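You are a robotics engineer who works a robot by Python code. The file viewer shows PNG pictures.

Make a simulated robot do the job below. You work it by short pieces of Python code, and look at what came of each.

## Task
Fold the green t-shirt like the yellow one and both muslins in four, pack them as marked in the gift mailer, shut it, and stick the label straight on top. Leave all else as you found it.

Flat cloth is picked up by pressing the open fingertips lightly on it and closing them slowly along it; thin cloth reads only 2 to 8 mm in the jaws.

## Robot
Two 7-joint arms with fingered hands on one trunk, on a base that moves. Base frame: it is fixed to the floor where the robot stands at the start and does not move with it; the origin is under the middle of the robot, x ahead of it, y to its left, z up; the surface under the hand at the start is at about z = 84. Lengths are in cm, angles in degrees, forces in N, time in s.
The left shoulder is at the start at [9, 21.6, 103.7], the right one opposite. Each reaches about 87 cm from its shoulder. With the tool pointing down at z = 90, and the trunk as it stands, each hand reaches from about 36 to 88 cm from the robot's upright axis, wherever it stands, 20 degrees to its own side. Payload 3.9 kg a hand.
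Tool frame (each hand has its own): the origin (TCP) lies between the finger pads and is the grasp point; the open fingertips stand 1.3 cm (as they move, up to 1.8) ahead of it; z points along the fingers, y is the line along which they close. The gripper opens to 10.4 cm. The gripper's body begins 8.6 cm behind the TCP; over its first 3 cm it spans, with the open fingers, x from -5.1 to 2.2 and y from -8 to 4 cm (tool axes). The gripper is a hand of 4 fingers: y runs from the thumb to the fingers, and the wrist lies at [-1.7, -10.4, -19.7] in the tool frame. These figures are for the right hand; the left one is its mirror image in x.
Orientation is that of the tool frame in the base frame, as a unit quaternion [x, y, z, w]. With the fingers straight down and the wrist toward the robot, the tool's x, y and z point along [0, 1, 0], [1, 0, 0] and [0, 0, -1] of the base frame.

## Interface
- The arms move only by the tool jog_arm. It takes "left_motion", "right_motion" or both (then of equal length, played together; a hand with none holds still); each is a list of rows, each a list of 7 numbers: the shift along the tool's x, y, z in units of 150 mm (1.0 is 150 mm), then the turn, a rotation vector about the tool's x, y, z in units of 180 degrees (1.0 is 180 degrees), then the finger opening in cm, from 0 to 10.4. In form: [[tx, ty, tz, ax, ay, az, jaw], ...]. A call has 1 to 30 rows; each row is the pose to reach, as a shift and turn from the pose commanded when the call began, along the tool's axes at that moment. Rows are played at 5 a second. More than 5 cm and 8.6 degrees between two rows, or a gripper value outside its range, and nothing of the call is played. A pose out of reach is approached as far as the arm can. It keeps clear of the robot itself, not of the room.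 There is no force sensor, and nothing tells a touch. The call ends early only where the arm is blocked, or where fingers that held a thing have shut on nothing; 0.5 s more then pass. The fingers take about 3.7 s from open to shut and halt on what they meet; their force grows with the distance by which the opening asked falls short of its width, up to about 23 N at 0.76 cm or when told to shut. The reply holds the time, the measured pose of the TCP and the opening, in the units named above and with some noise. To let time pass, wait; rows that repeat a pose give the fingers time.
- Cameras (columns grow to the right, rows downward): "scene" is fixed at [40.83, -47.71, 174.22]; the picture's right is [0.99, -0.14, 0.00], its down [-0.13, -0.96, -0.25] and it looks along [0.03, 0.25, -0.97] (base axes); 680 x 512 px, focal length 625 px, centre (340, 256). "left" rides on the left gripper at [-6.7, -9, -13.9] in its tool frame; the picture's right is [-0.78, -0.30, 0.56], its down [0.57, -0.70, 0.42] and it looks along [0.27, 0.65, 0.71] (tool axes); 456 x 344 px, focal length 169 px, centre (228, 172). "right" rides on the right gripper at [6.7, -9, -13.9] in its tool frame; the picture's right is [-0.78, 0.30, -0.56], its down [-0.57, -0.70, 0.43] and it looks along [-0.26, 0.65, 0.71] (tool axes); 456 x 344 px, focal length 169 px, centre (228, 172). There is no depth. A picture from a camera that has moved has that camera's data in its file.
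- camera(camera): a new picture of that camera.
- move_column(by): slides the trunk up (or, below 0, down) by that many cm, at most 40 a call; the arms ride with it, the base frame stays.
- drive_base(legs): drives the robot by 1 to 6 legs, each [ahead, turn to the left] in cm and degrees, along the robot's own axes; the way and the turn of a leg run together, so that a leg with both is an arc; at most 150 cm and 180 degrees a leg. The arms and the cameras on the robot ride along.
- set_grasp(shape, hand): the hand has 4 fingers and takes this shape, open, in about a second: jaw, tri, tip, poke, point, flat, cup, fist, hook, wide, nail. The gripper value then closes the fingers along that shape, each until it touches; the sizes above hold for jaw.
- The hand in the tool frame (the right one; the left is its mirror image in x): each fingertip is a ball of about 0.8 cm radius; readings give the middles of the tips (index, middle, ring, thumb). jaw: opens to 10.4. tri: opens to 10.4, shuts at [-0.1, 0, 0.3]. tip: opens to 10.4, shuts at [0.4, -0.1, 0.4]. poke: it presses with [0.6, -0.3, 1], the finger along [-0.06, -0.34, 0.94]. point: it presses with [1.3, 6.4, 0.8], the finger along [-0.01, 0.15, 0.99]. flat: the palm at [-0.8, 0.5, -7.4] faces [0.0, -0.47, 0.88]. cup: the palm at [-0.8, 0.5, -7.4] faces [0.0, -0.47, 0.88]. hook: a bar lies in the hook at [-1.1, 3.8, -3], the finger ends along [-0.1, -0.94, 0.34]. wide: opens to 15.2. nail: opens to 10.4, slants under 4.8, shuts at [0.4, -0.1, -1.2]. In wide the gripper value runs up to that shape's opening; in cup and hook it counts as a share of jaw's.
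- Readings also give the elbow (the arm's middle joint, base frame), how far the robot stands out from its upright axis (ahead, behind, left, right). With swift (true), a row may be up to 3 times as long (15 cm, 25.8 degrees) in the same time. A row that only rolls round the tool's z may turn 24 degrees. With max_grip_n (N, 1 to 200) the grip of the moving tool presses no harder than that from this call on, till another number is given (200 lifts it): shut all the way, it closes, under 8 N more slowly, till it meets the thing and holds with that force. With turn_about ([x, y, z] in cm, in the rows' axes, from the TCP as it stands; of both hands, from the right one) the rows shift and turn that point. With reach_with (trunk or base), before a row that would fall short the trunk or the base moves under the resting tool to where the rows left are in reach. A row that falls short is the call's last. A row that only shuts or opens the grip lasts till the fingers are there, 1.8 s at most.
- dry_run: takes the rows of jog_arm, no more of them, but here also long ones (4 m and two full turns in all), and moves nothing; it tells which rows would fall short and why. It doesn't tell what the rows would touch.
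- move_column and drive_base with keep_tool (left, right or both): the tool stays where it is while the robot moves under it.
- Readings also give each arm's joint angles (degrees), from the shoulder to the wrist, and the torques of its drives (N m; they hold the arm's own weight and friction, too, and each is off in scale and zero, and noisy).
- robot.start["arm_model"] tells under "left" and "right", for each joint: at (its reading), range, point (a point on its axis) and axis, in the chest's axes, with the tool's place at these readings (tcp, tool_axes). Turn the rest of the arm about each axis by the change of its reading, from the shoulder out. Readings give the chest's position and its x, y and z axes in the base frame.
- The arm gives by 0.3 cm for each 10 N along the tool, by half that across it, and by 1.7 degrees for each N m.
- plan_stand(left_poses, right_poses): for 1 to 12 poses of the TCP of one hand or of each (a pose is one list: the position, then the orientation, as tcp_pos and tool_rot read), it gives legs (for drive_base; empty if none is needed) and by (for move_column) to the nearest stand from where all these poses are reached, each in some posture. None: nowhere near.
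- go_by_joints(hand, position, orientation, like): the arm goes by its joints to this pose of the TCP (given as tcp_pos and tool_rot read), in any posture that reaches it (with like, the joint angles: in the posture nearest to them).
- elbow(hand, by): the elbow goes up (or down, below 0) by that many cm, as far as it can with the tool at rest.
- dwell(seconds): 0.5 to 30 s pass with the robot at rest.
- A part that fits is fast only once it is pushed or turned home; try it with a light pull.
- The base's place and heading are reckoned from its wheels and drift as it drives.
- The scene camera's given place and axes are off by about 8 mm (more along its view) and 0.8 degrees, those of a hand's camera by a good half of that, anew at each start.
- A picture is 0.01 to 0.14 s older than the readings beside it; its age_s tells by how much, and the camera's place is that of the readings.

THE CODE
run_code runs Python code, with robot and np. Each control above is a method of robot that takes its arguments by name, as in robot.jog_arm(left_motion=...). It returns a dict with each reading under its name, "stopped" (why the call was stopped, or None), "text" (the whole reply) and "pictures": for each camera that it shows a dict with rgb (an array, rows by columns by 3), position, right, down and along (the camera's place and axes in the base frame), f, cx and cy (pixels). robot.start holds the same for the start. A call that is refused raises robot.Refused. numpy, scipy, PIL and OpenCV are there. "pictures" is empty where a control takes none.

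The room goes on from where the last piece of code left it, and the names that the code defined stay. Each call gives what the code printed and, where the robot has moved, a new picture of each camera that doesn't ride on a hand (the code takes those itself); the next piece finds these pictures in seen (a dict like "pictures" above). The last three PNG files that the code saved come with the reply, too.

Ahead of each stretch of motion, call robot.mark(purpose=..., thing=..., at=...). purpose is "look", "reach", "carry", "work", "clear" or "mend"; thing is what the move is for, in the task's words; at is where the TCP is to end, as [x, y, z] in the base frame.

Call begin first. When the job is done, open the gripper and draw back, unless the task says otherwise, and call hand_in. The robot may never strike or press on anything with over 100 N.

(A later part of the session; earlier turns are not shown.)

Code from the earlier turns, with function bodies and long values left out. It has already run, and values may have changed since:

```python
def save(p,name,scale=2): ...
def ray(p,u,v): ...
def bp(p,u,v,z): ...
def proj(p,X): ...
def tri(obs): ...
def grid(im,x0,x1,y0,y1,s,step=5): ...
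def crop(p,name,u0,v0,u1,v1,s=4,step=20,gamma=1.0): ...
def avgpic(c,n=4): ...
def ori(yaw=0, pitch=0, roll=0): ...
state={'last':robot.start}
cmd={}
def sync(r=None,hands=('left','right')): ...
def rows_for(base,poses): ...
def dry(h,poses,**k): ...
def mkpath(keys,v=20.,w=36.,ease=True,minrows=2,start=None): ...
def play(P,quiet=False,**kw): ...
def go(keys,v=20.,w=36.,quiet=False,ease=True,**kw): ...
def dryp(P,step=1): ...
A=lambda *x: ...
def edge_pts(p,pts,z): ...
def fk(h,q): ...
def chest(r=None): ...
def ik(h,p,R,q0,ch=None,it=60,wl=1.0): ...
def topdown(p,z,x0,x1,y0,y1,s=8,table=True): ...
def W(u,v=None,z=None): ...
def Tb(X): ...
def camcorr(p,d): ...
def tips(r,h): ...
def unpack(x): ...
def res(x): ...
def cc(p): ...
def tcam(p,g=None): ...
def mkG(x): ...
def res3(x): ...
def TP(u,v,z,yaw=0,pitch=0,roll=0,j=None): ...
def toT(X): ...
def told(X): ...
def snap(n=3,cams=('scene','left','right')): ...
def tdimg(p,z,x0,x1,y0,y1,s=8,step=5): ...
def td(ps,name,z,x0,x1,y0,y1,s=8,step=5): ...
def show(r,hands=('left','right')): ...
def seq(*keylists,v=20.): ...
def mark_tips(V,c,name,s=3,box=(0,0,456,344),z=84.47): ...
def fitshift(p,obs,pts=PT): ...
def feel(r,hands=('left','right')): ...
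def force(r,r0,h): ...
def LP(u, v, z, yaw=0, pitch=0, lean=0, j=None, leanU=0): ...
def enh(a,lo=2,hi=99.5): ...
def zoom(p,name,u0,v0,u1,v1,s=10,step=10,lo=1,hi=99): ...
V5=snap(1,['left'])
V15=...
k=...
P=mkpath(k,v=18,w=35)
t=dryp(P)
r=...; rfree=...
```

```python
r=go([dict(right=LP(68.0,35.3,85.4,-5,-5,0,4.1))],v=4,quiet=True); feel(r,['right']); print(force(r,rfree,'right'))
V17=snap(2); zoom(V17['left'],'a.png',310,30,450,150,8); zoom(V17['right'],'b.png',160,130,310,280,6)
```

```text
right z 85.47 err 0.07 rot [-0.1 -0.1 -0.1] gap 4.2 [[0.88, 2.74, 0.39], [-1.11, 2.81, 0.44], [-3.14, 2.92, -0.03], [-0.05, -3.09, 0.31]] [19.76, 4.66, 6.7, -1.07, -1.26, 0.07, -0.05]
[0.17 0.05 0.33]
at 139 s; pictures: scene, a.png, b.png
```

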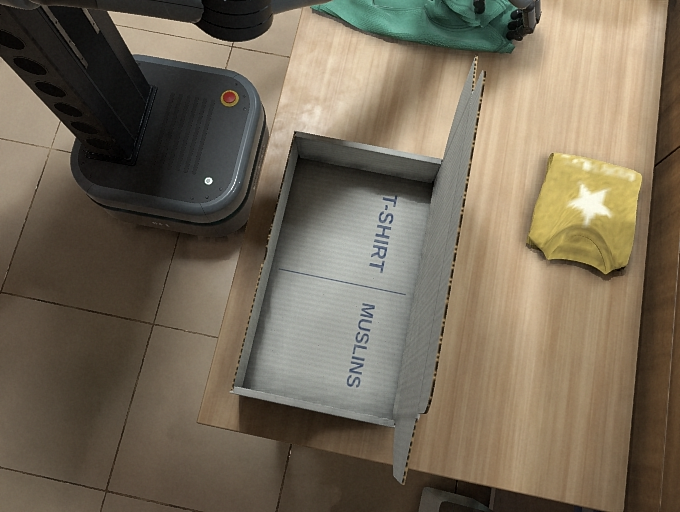

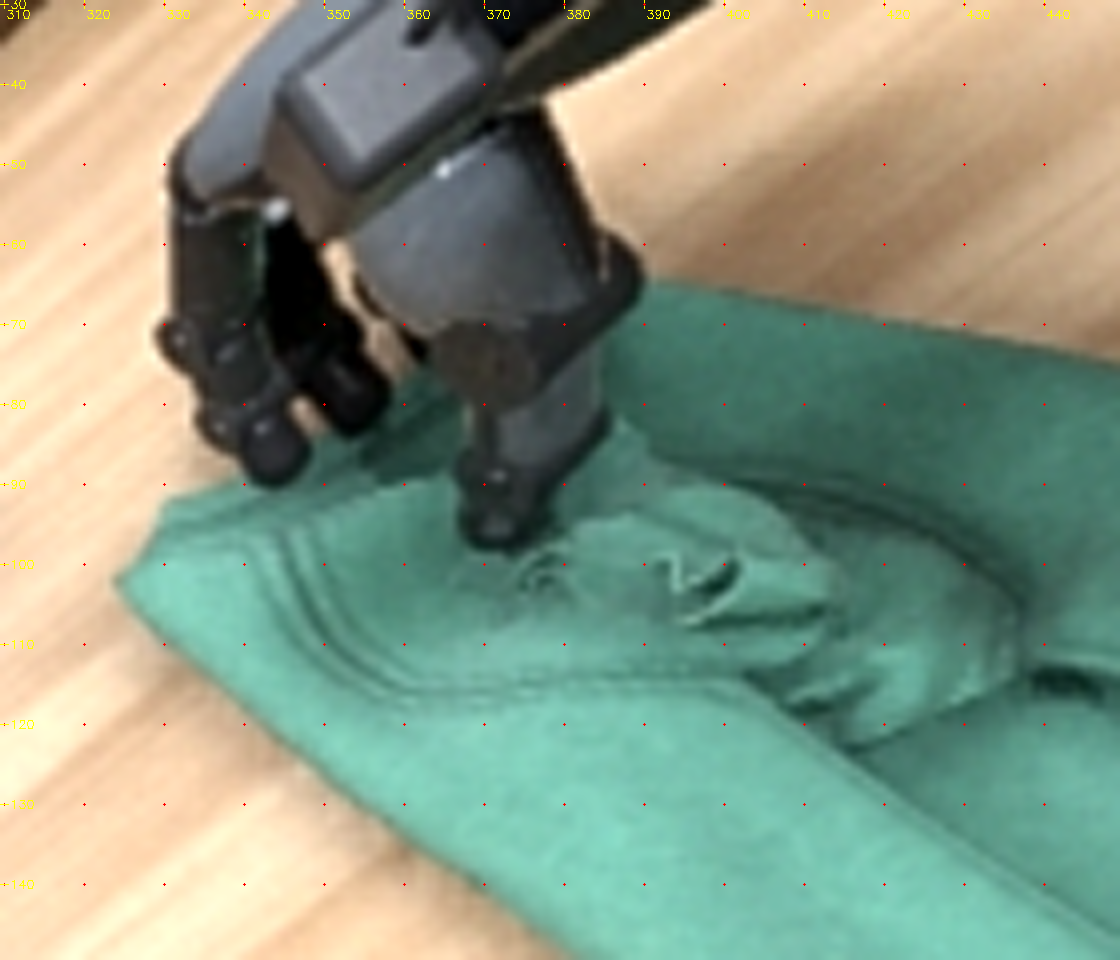

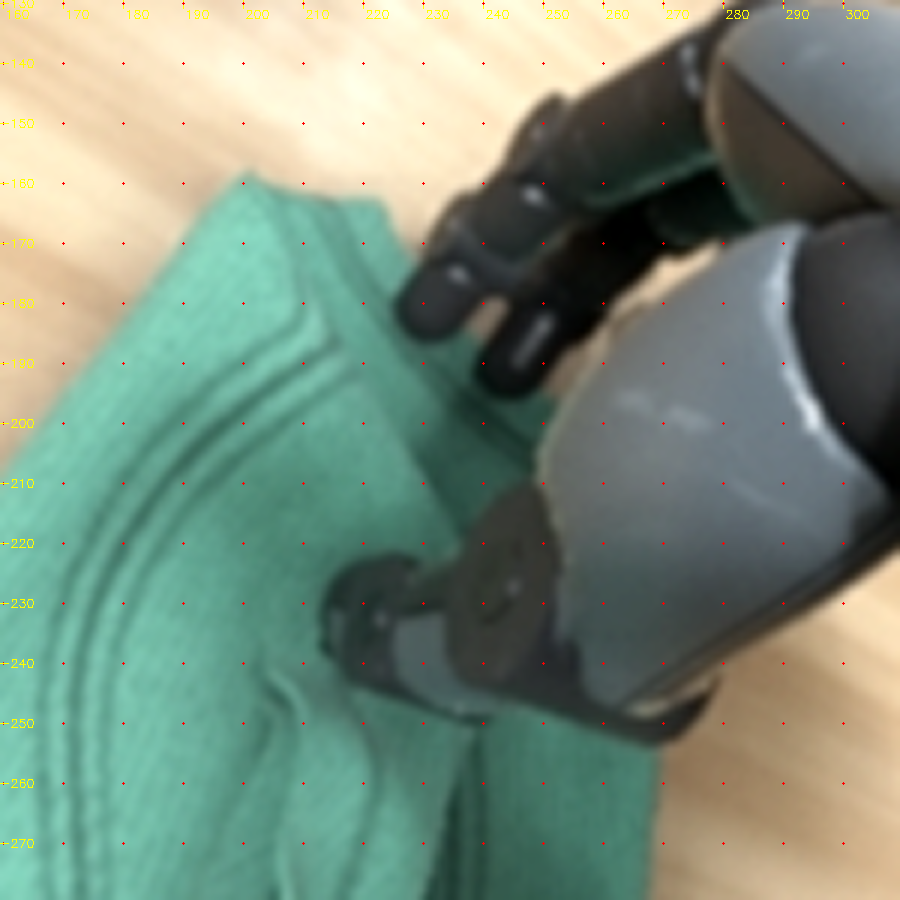

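```python
r=go([dict(right=LP(68.0,35.3,85.05,-5,-5,0,4.1))],v=4,quiet=True); feel(r,['right']); print(force(r,rfree,'right'))
robot.mark(purpose='work',thing='green t-shirt, fold in half',at=told([43.5,37.2,88.5]))
ez=r['right_tcp_pos'][2]-cmd['right'][0][2]
z=85.0 if ez>0.17 else 84.85
r=go([dict(right=LP(68.0,35.3,z,-5,-5,0,4.1),t=0.2),dict(right=LP(66.7,35.4,z-0.05,-5,-4,0,0),t=2.2),dict(right=(None,None,0),t=0.4)],ease=False,quiet=True); feel(r,['right'])
V17=snap(2); zoom(V17['left'],'a.png',310,30,450,150,8); zoom(V17['right'],'b.png',160,130,310,280,6)
```

```text
right z 85.16 err 0.11 rot [-0.2 -0.  -0.1] gap 4.2 [[0.88, 2.74, 0.39], [-1.11, 2.81, 0.44], [-3.14, 2.92, -0.03], [-0.05, -3.09, 0.31]] [19.24, 4.67, 6.71, -0.95, -1.13, 0.02, -0.09]
[0.66 0.15 0.81]
right z 84.92 err 0.12 rot [-0.1  0.2 -0.2] gap 0.2 [[0.74, 0.87, 0.27], [-1.1, 0.63, 0.32], [-2.97, 0.44, 0.12], [0.0, 0.43, -0.24]] [18.97, 3.81, 7.25, -0.65, -1.01, -0.02, -0.11]
at 143 s; pictures: scene, a.png, b.png
```

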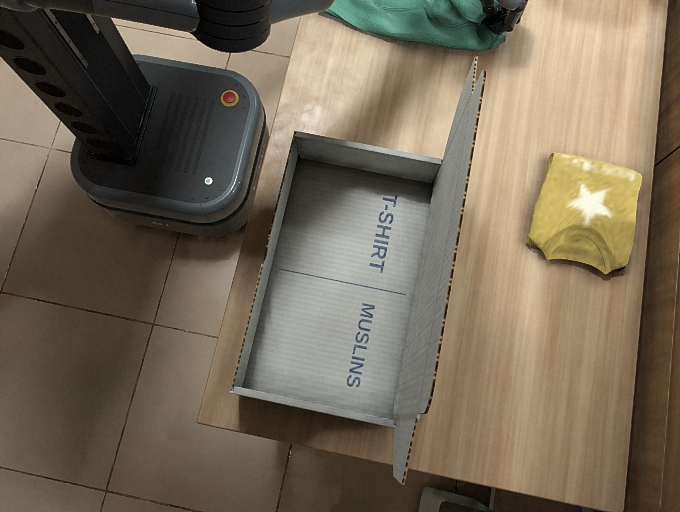

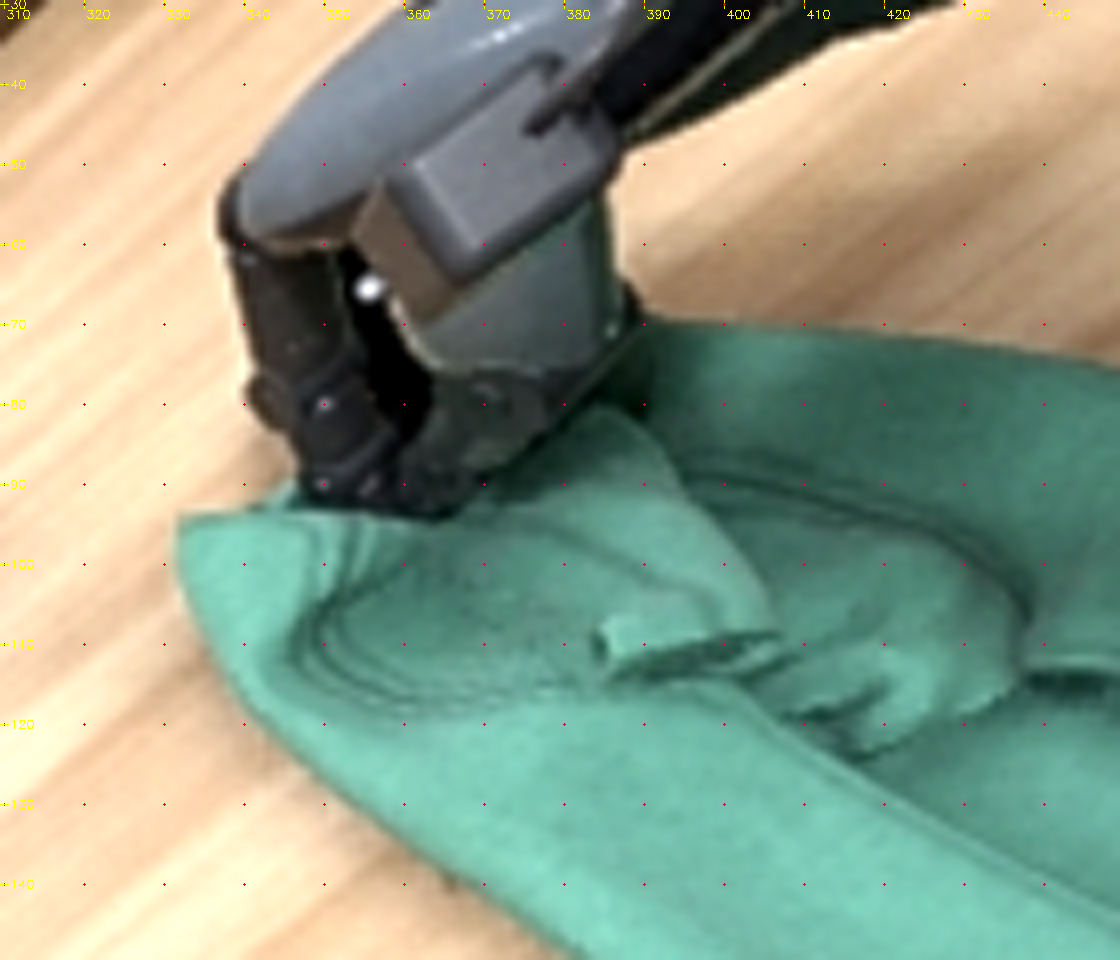

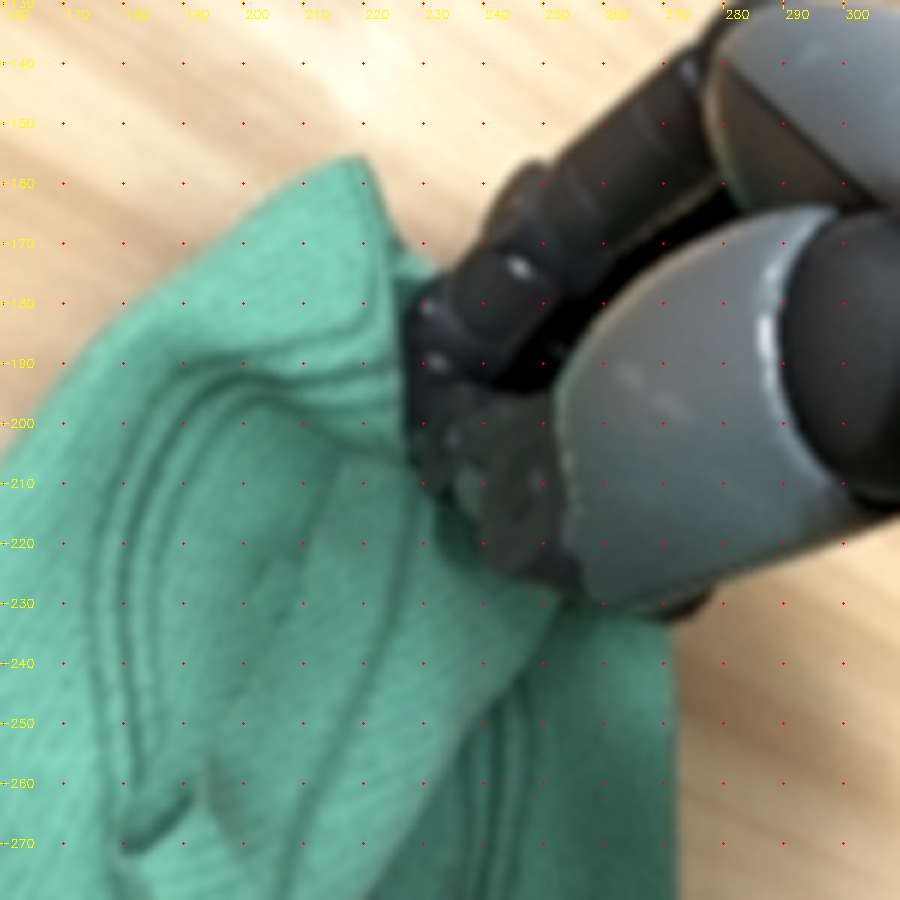

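```python
r=go([dict(right=LP(65.8,35.5,89,-5,3,0,0))],v=6,quiet=True); feel(r,['right'])
V17=snap(2); zoom(V17['left'],'a.png',300,10,456,170,7); zoom(V17['right'],'b.png',130,130,330,344,5);crop(V17['scene'],'c.png',280,0,560,150,5)
```

```text
right z 89.16 err 0.16 rot [-0.2  0.3 -0.1] gap 0.2 [[0.71, 0.75, 0.38], [-1.1, 0.63, 0.32], [-2.97, 0.44, 0.12], [0.04, 0.31, -0.21]] [18.61, 4.65, 8.28, -0.85, -1.31, -0.02, -0.06]
at 145 s; pictures: scene, a.png, b.png, c.png
```

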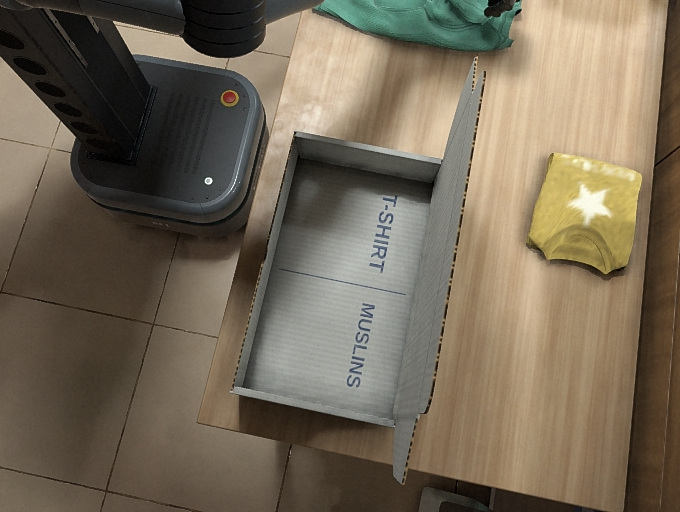

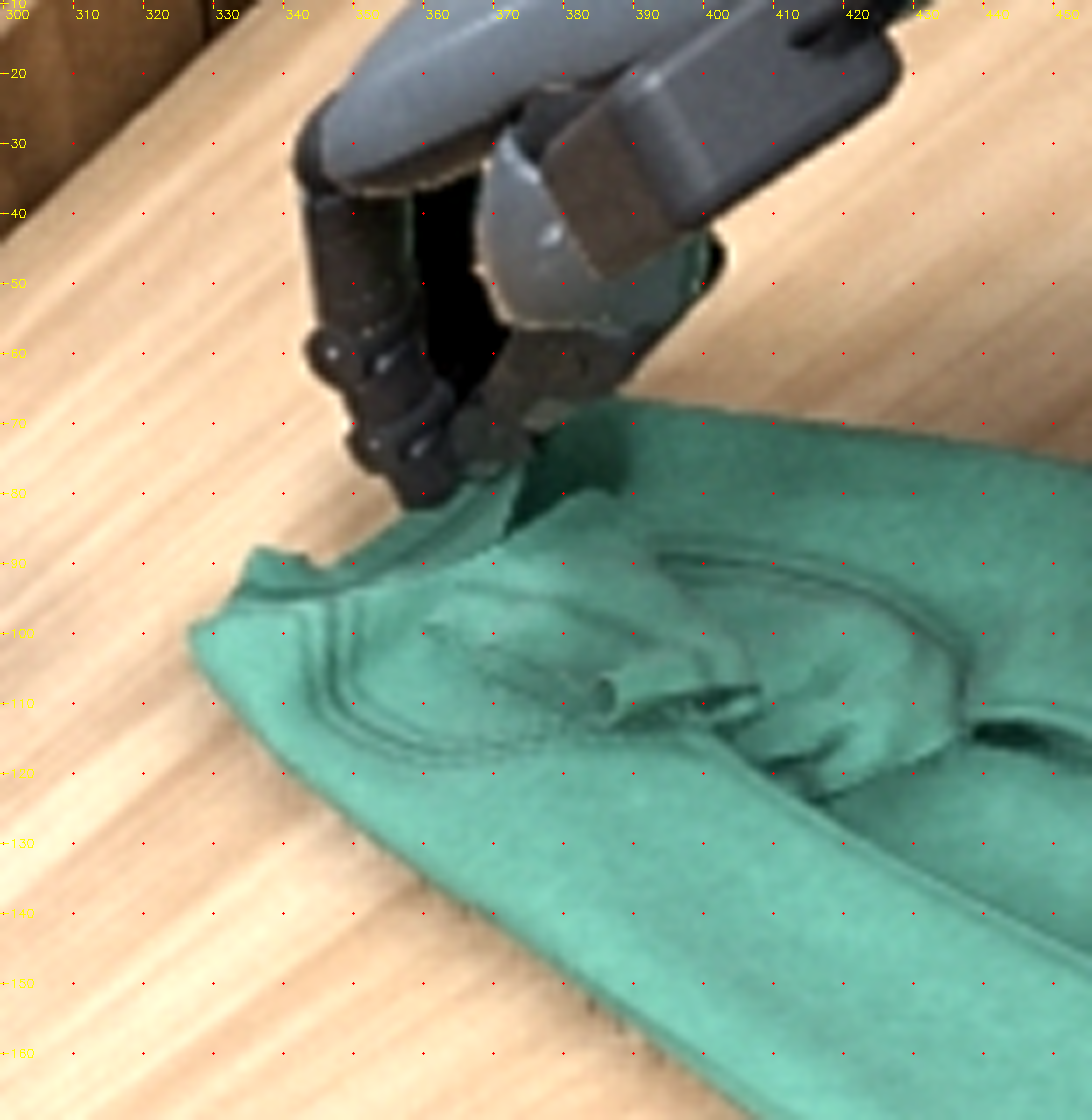

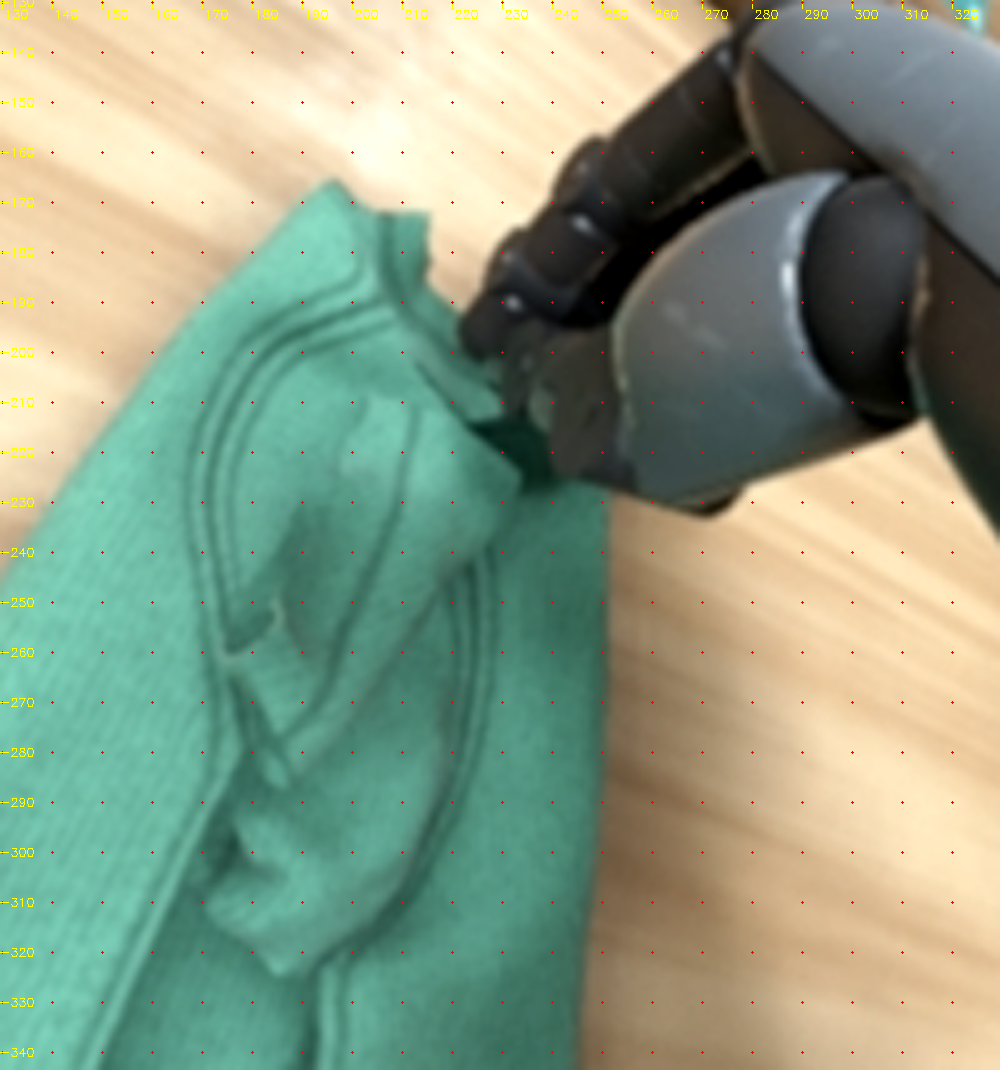

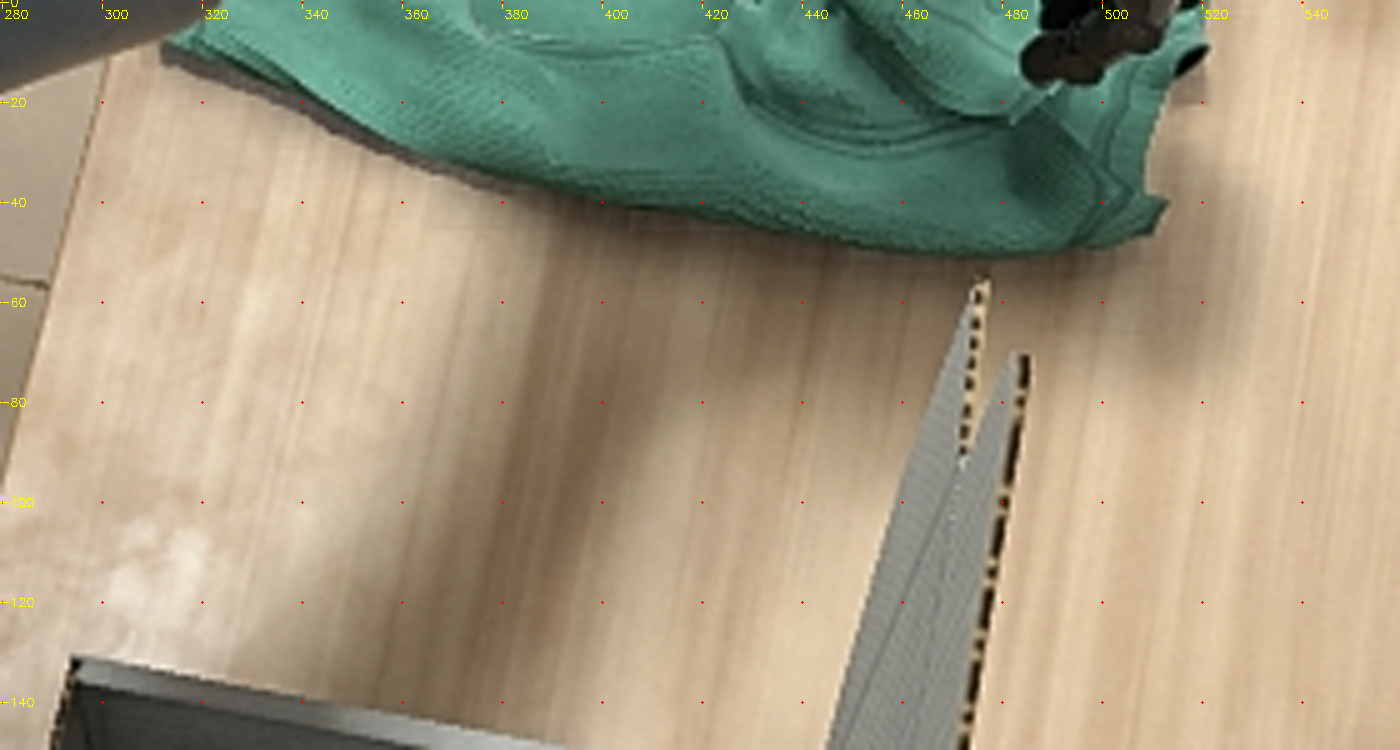

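```python
td([V17['scene'],V17['left'],V17['right']],'c.png',84.6,55,78,24,46,20)
```

```text
at 145 s; pictures: c.png
```

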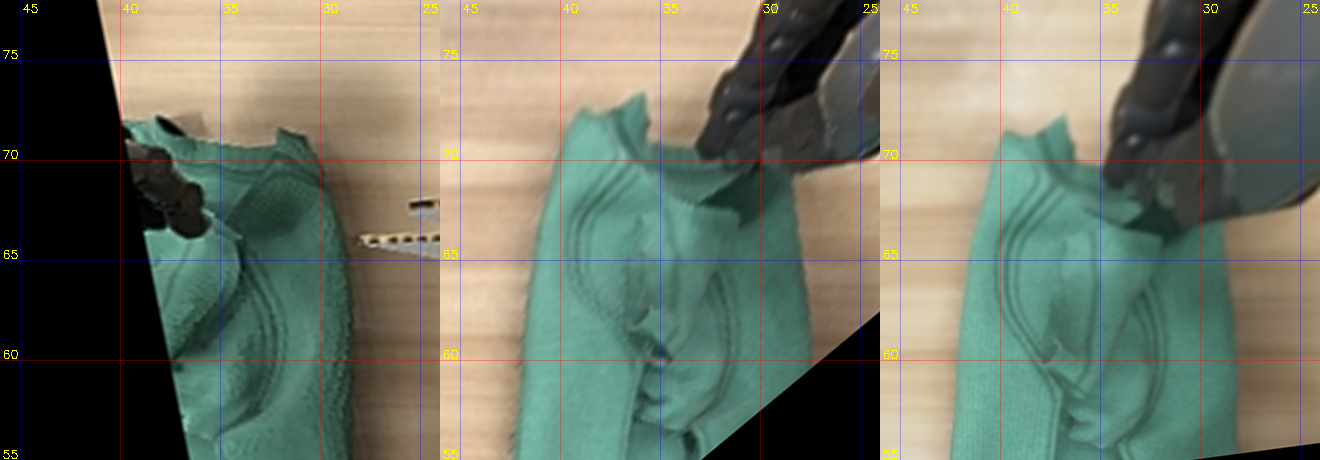

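```python
robot.mark(purpose='mend',thing='green t-shirt, collar end',at=told([66.3,35.3,84.8]))
r=go([dict(right=LP(66.2,35.3,88.3,-4,-6,0,5.0),t=1.7)],quiet=True); rfree=r
r=go([dict(right=LP(66.2,35.3,84.8,-4,-6,0,5.0))],v=5,quiet=True); feel(r,['right']); print(force(r,rfree,'right'))
V17=snap(2); zoom(V17['left'],'a.png',310,30,450,150,8); zoom(V17['right'],'b.png',160,130,310,280,6)
```

```text
right z 85.14 err 0.34 rot [-0.3  0.1 -0. ] gap 4.91 [[0.99, 3.2, 0.37], [-0.98, 3.34, 0.4], [-3.16, 3.32, 0.06], [0.05, -3.4, 0.19]] [17.45, 4.11, 6.23, -0.38, -0.87, -0.13, -0.11]
[1.13 0.3  2.65]
at 149 s; pictures: scene, a.png, b.png
```

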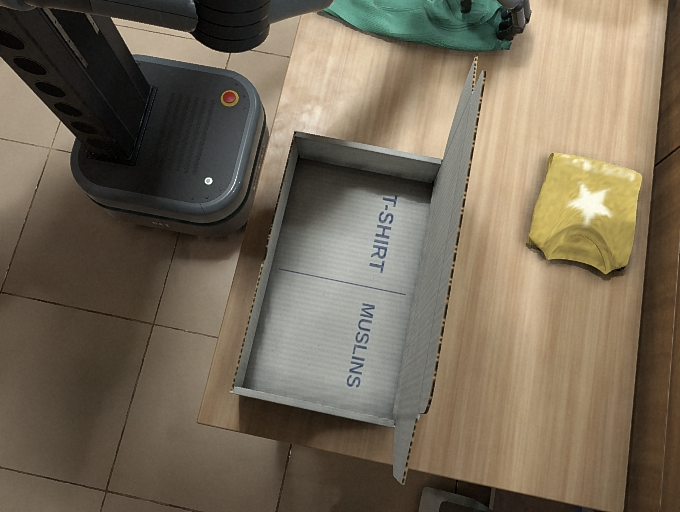

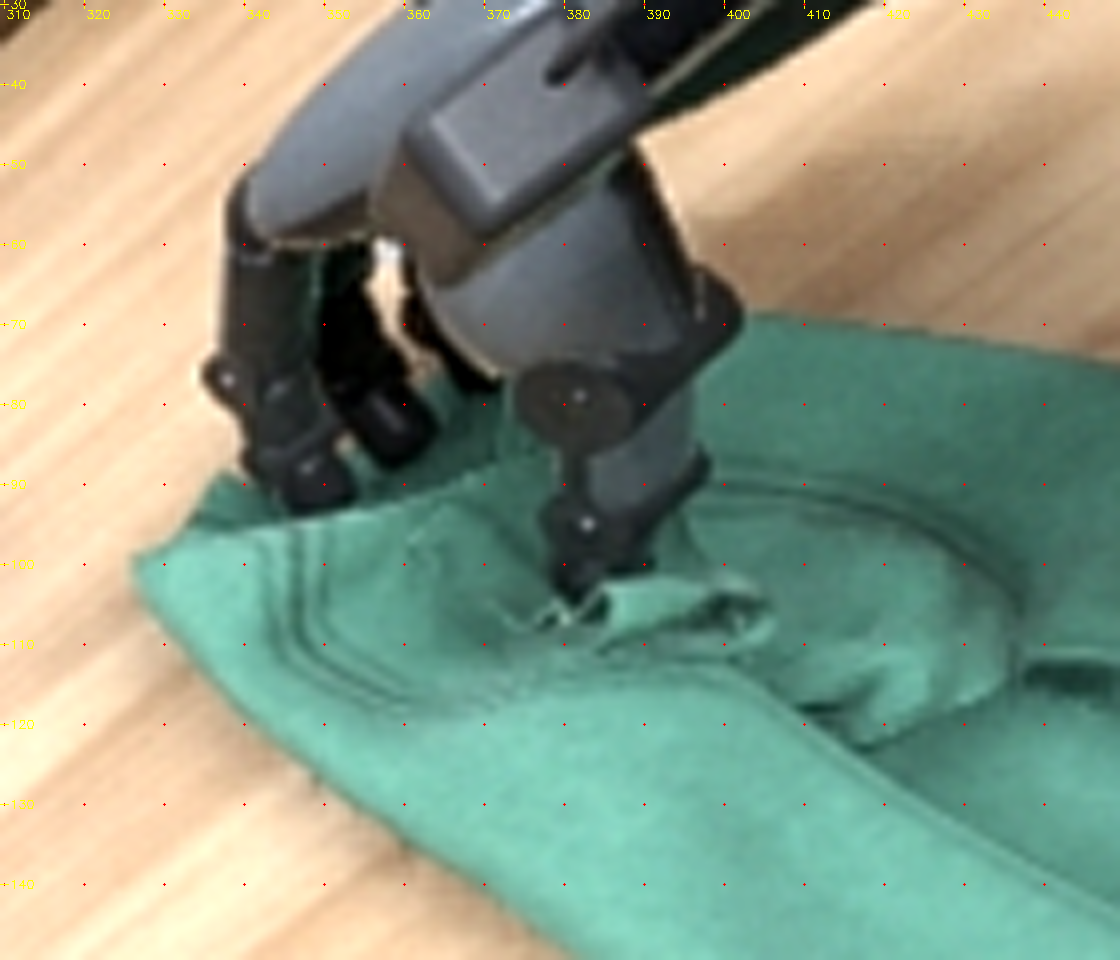

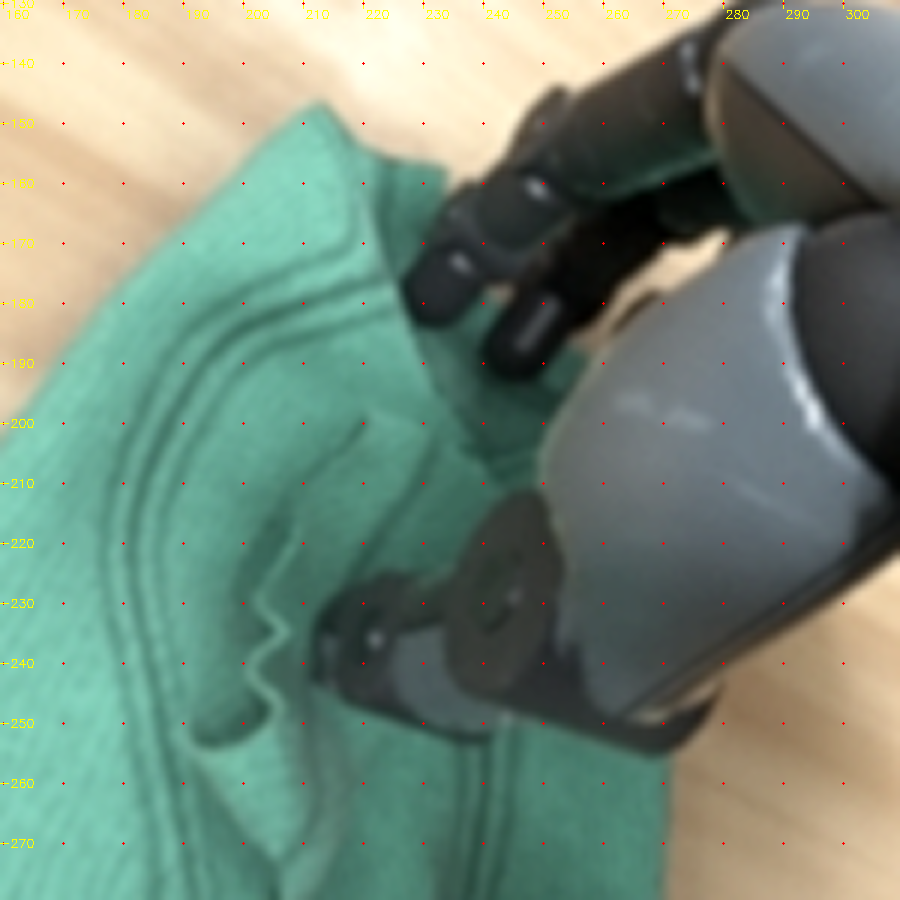

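```python
robot.mark(purpose='work',thing='green t-shirt, fold in half',at=told([43.5,37.2,88.5]))
r=go([dict(right=LP(66.2,35.3,84.65,-4,-4.5,0,5.0),t=0.3),dict(right=LP(65.2,35.4,84.45,-4,-3,0,2.2),t=1.4),dict(right=LP(64.5,35.4,84.35,-4,0,0,0),t=1.2),dict(right=(None,None,0),t=0.4)],ease=False,quiet=True); feel(r,['right'])
V17=snap(2); zoom(V17['left'],'a.png',310,30,450,150,8); zoom(V17['right'],'b.png',160,130,310,280,6)
```

```text
right z 84.92 err 0.57 rot [-0.2  0.1 -0.2] gap 0.95 [[0.85, 1.33, 0.4], [-1.13, 1.3, 0.43], [-2.99, 0.91, 0.08], [0.05, -0.5, -0.08]] [14.46, 2.7, 5.55, 0.46, -0.02, -0.31, -0.25]
at 153 s; pictures: scene, a.png, b.png
```

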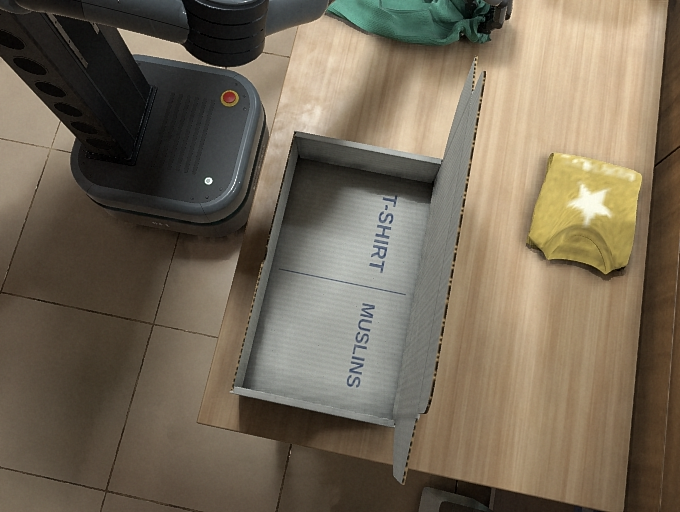

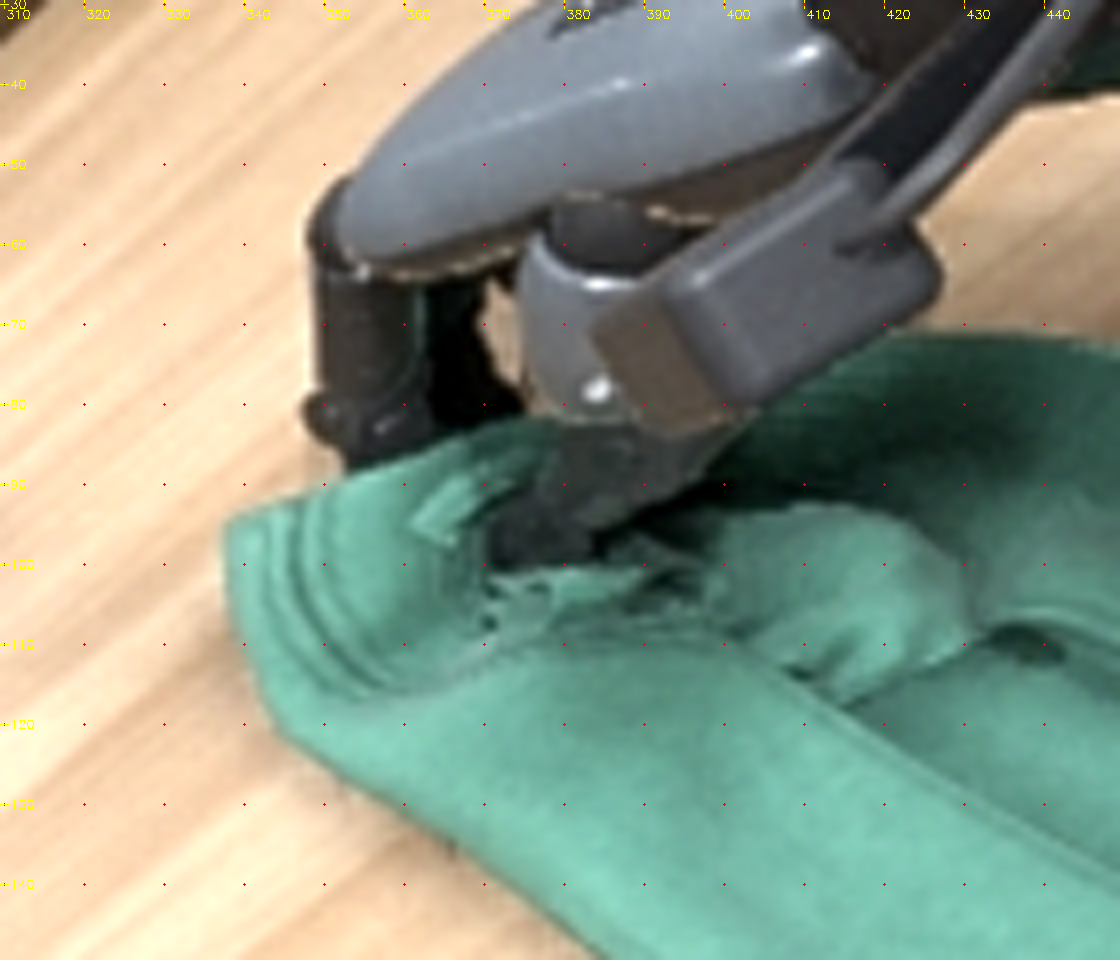

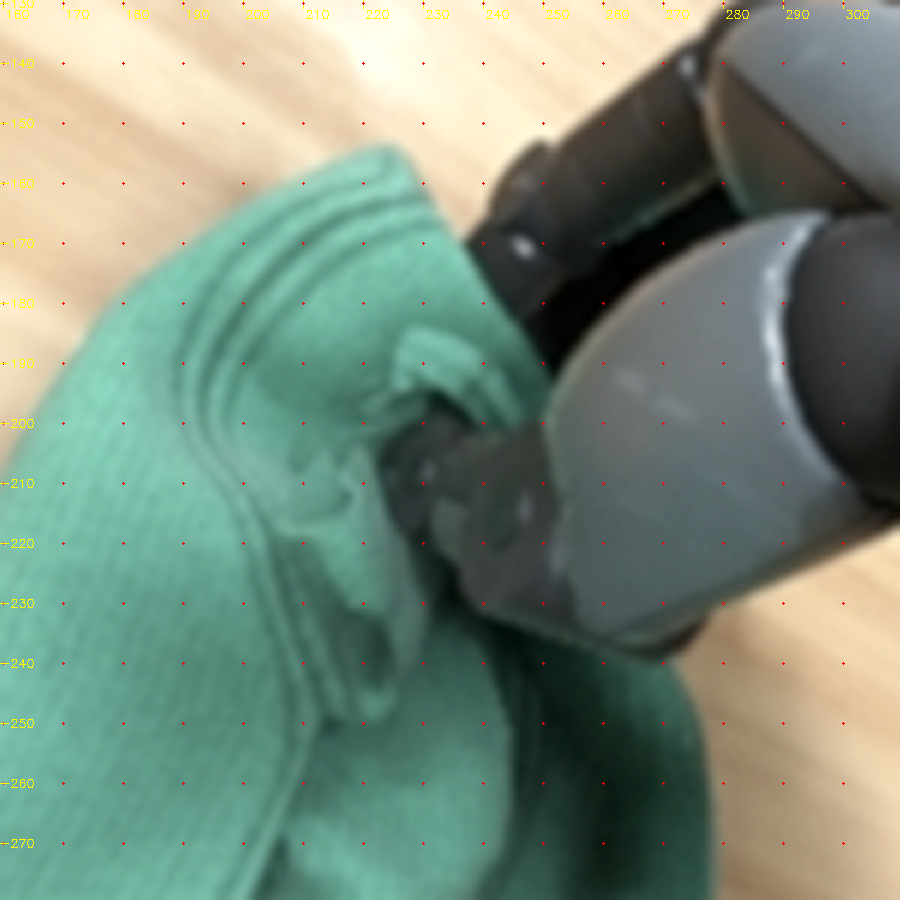

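```python
k=[dict(right=LP(63.2,35.5,89.3,-4,10,0,0)),dict(right=LP(57.5,36,93,-4,28,0,0)),dict(right=LP(51,36.6,92.3,-4,48,0,0)),dict(right=LP(47.3,36.9,89.3,-4,62,0,0))]
P=mkpath(k,v=10,w=28); t=dryp(P); print(len(P['right']),t)
if t.startswith('every'):
    r=play(P)
    V18=snap(3)
    crop(V18['left'],'a.png',228,0,456,344,3,gamma=0.9);crop(V18['right'],'b.png',0,0,456,344,3,gamma=0.8);crop(V18['scene'],'c.png',280,0,560,150,5)
```

```text
14 every row is in reach
right fingertips at the last pose, as now bent (base frame): [[58.3, 19.7, 90.3], [57.5, 17.9, 90.3], [56.2, 16.4, 90.1], [56.9, 19.5, 88.9]]
right tcp [47.18 36.93 89.41] err [-0.12  0.03  0.11] rot [-0.1 -0.  -0. ] gap 0.82 elbow [ 32.   7. 106.] q [69.4, 17.8, -115.0, 98.5, -24.6, -115.1, 125.9]
t 155.9 stopped None chest [ -3.45  30.23 116.22]
at 156 s; pictures: scene, a.png, b.png, c.png
```

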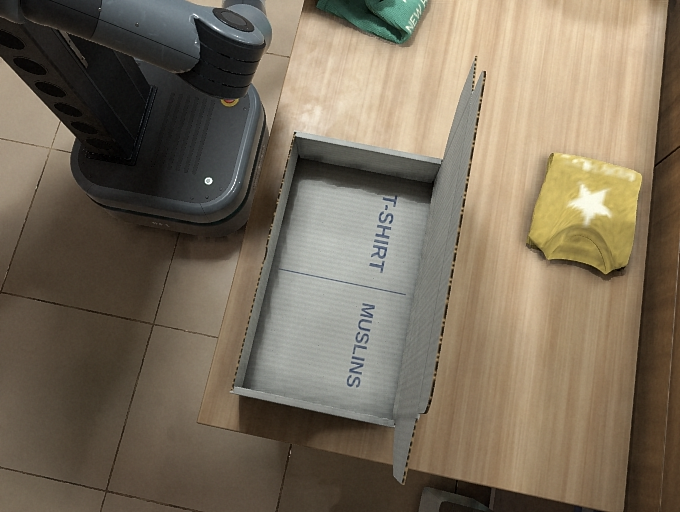

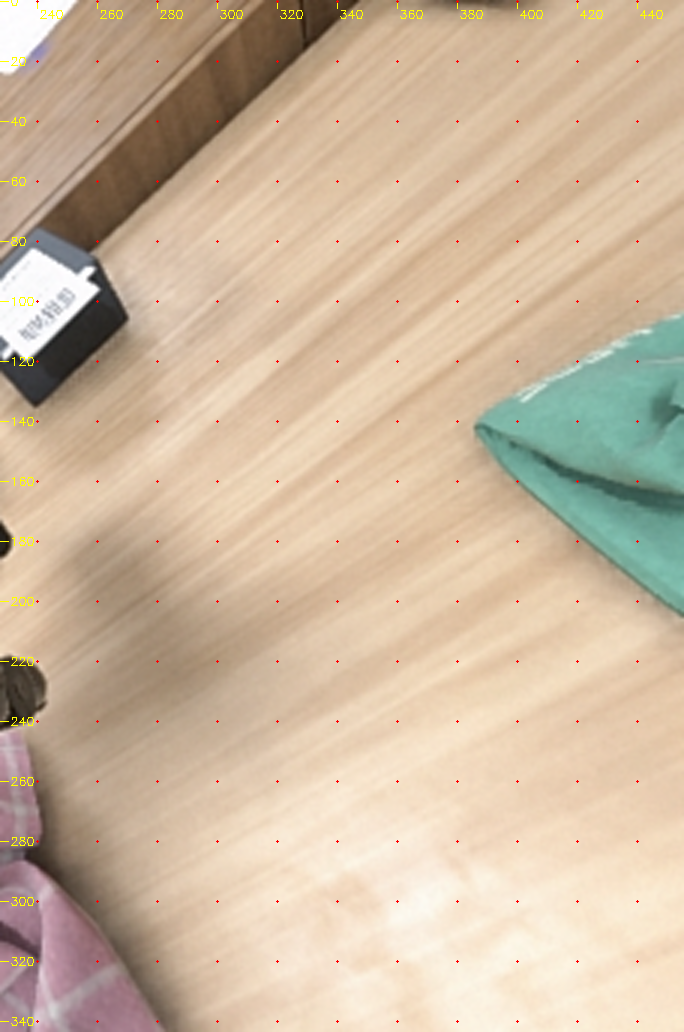

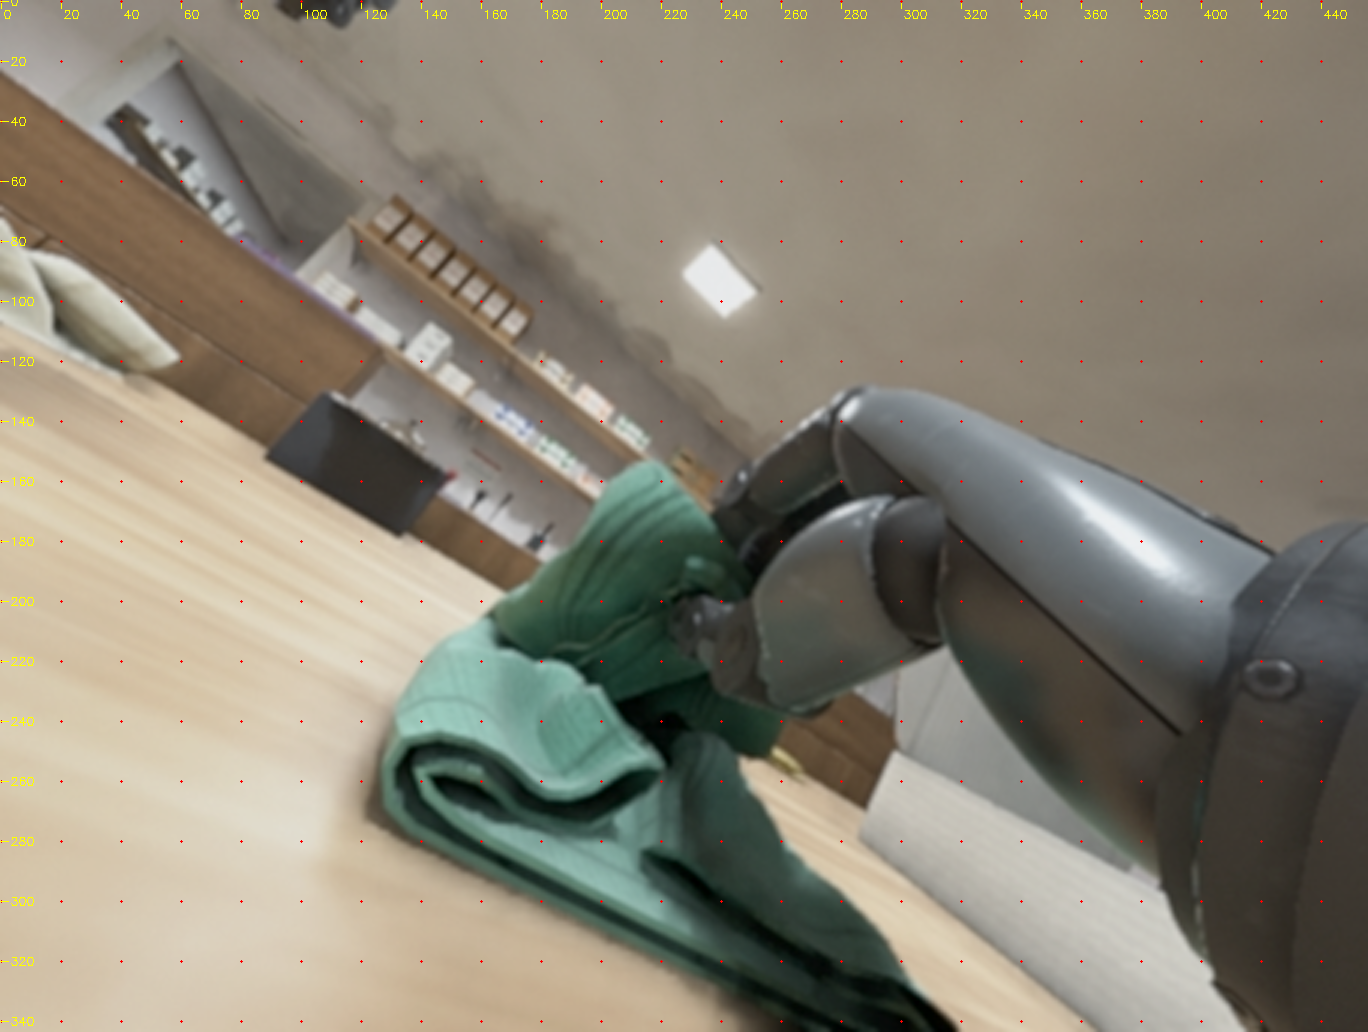

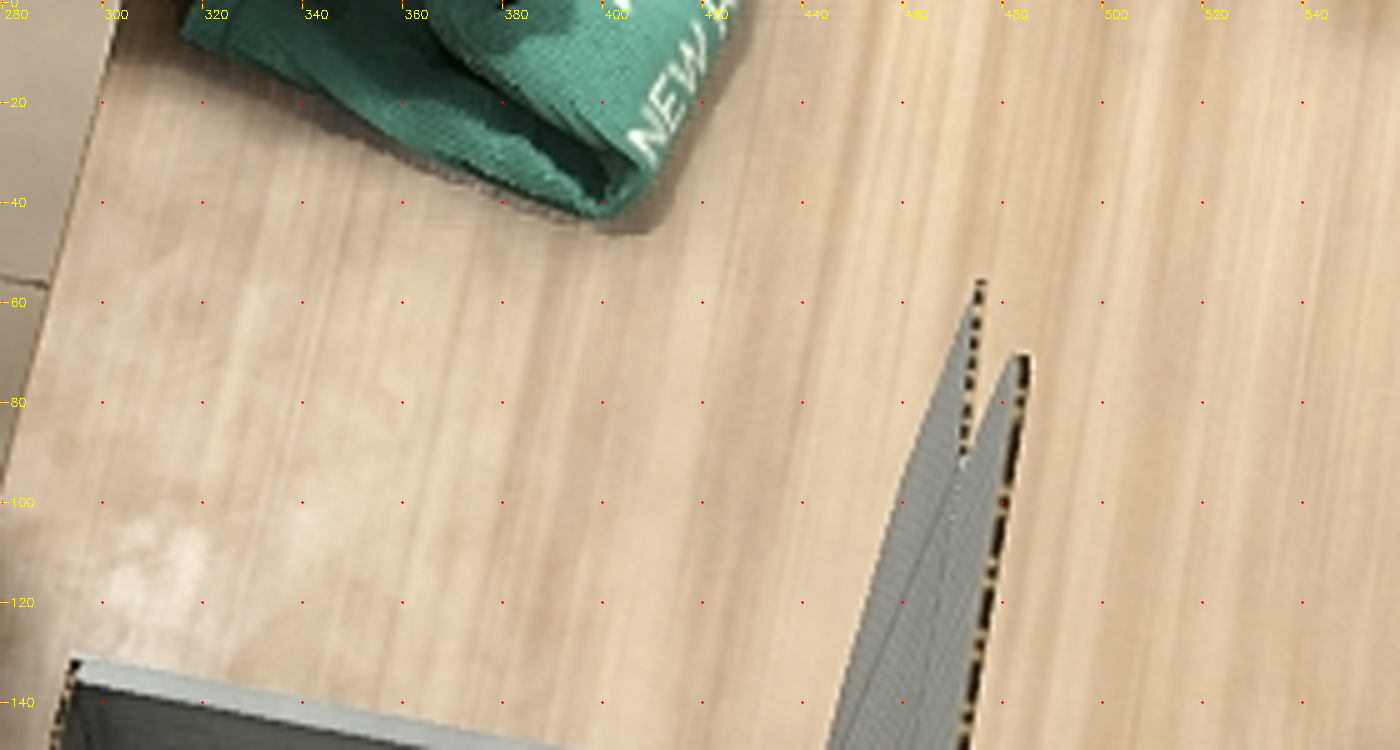

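```python
Sc,Lc,Rc_=V18['scene'],V18['left'],V18['right']
print('hem R',bp(Sc,316,7.5,84.5),'fold R',bp(Sc,401,43,84.8),bp(Sc,410,34,86),'fold mid',bp(Sc,427,2,86),'fold L',bp(Lc,386,142.5,85.3))
print('hem L',bp(Rc_,410/3,835/3,83.8),bp(Rc_,383/3,790/3,84.5))
td([Sc,Lc],'c.png',85.5,32,66,24,52,16)
```

```text
hem R [38.54 31.82 84.5 ] fold R [53.54 27.8  84.8 ] [54.7  28.91 86.  ] fold mid [56.46 35.37 86.  ] fold L [57.27 41.19 85.3 ]
hem L [38.83 43.29 83.8 ] [38.1  44.07 84.5 ]
at 156 s; pictures: c.png
```

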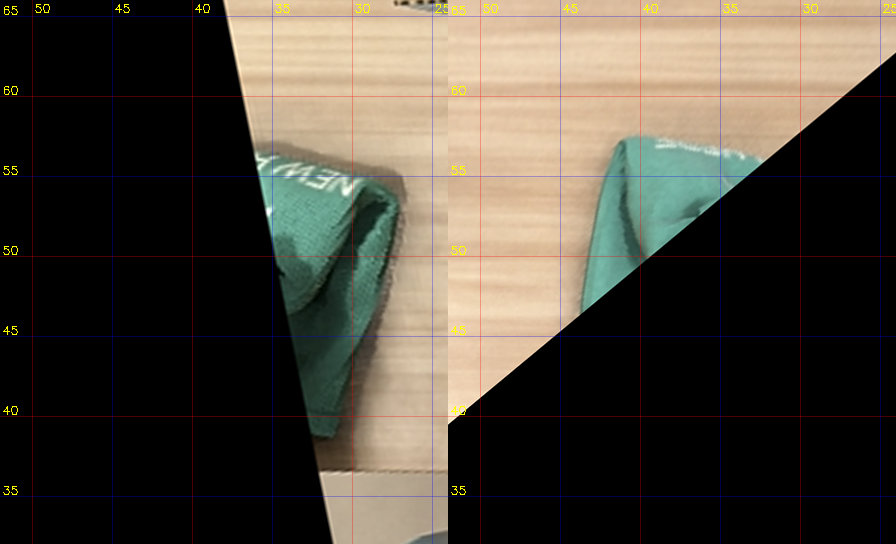

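```python
k=[dict(right=LP(44.4,36.9,88.0,-4,58,0,0),v=6),dict(right=LP(44.0,36.9,88.6,-4,56,0,2.6),t=1.1),dict(right=LP(40,36.9,89.3,-4,48,0,3.2),v=7),dict(right=LP(37,36,92.5,-4,35,0,4.5),v=8)]
P=mkpath(k,v=10,w=28); t=dryp(P); print(len(P['right']),t)
if t.startswith('every'):
    robot.mark(purpose='work',thing='green t-shirt, lay the collar on the hem',at=told([37,36,92.5]))
    r=play(P)
    V18=snap(3)
    crop(V18['right'],'b.png',0,0,456,344,3,gamma=0.8);td([V18['scene'],V18['left'],V18['right']],'c.png',86,32,66,24,52,16)
```

```text
16 every row is in reach
right fingertips at the last pose, as now bent (base frame): [[48.6, 22.1, 93.0], [47.9, 20.3, 92.9], [46.5, 18.9, 92.9], [46.8, 22.1, 92.3]]
right tcp [36.88 35.98 92.57] err [-0.12 -0.02  0.07] rot [-0.1 -0.2 -0.1] gap 4.39 elbow [19.  3. 92.] q [29.9, 18.1, -83.0, 121.4, -43.4, -107.1, 81.7]
t 159.6 stopped None chest [ -3.44  30.21 116.17]
at 160 s; pictures: scene, b.png, c.png
```

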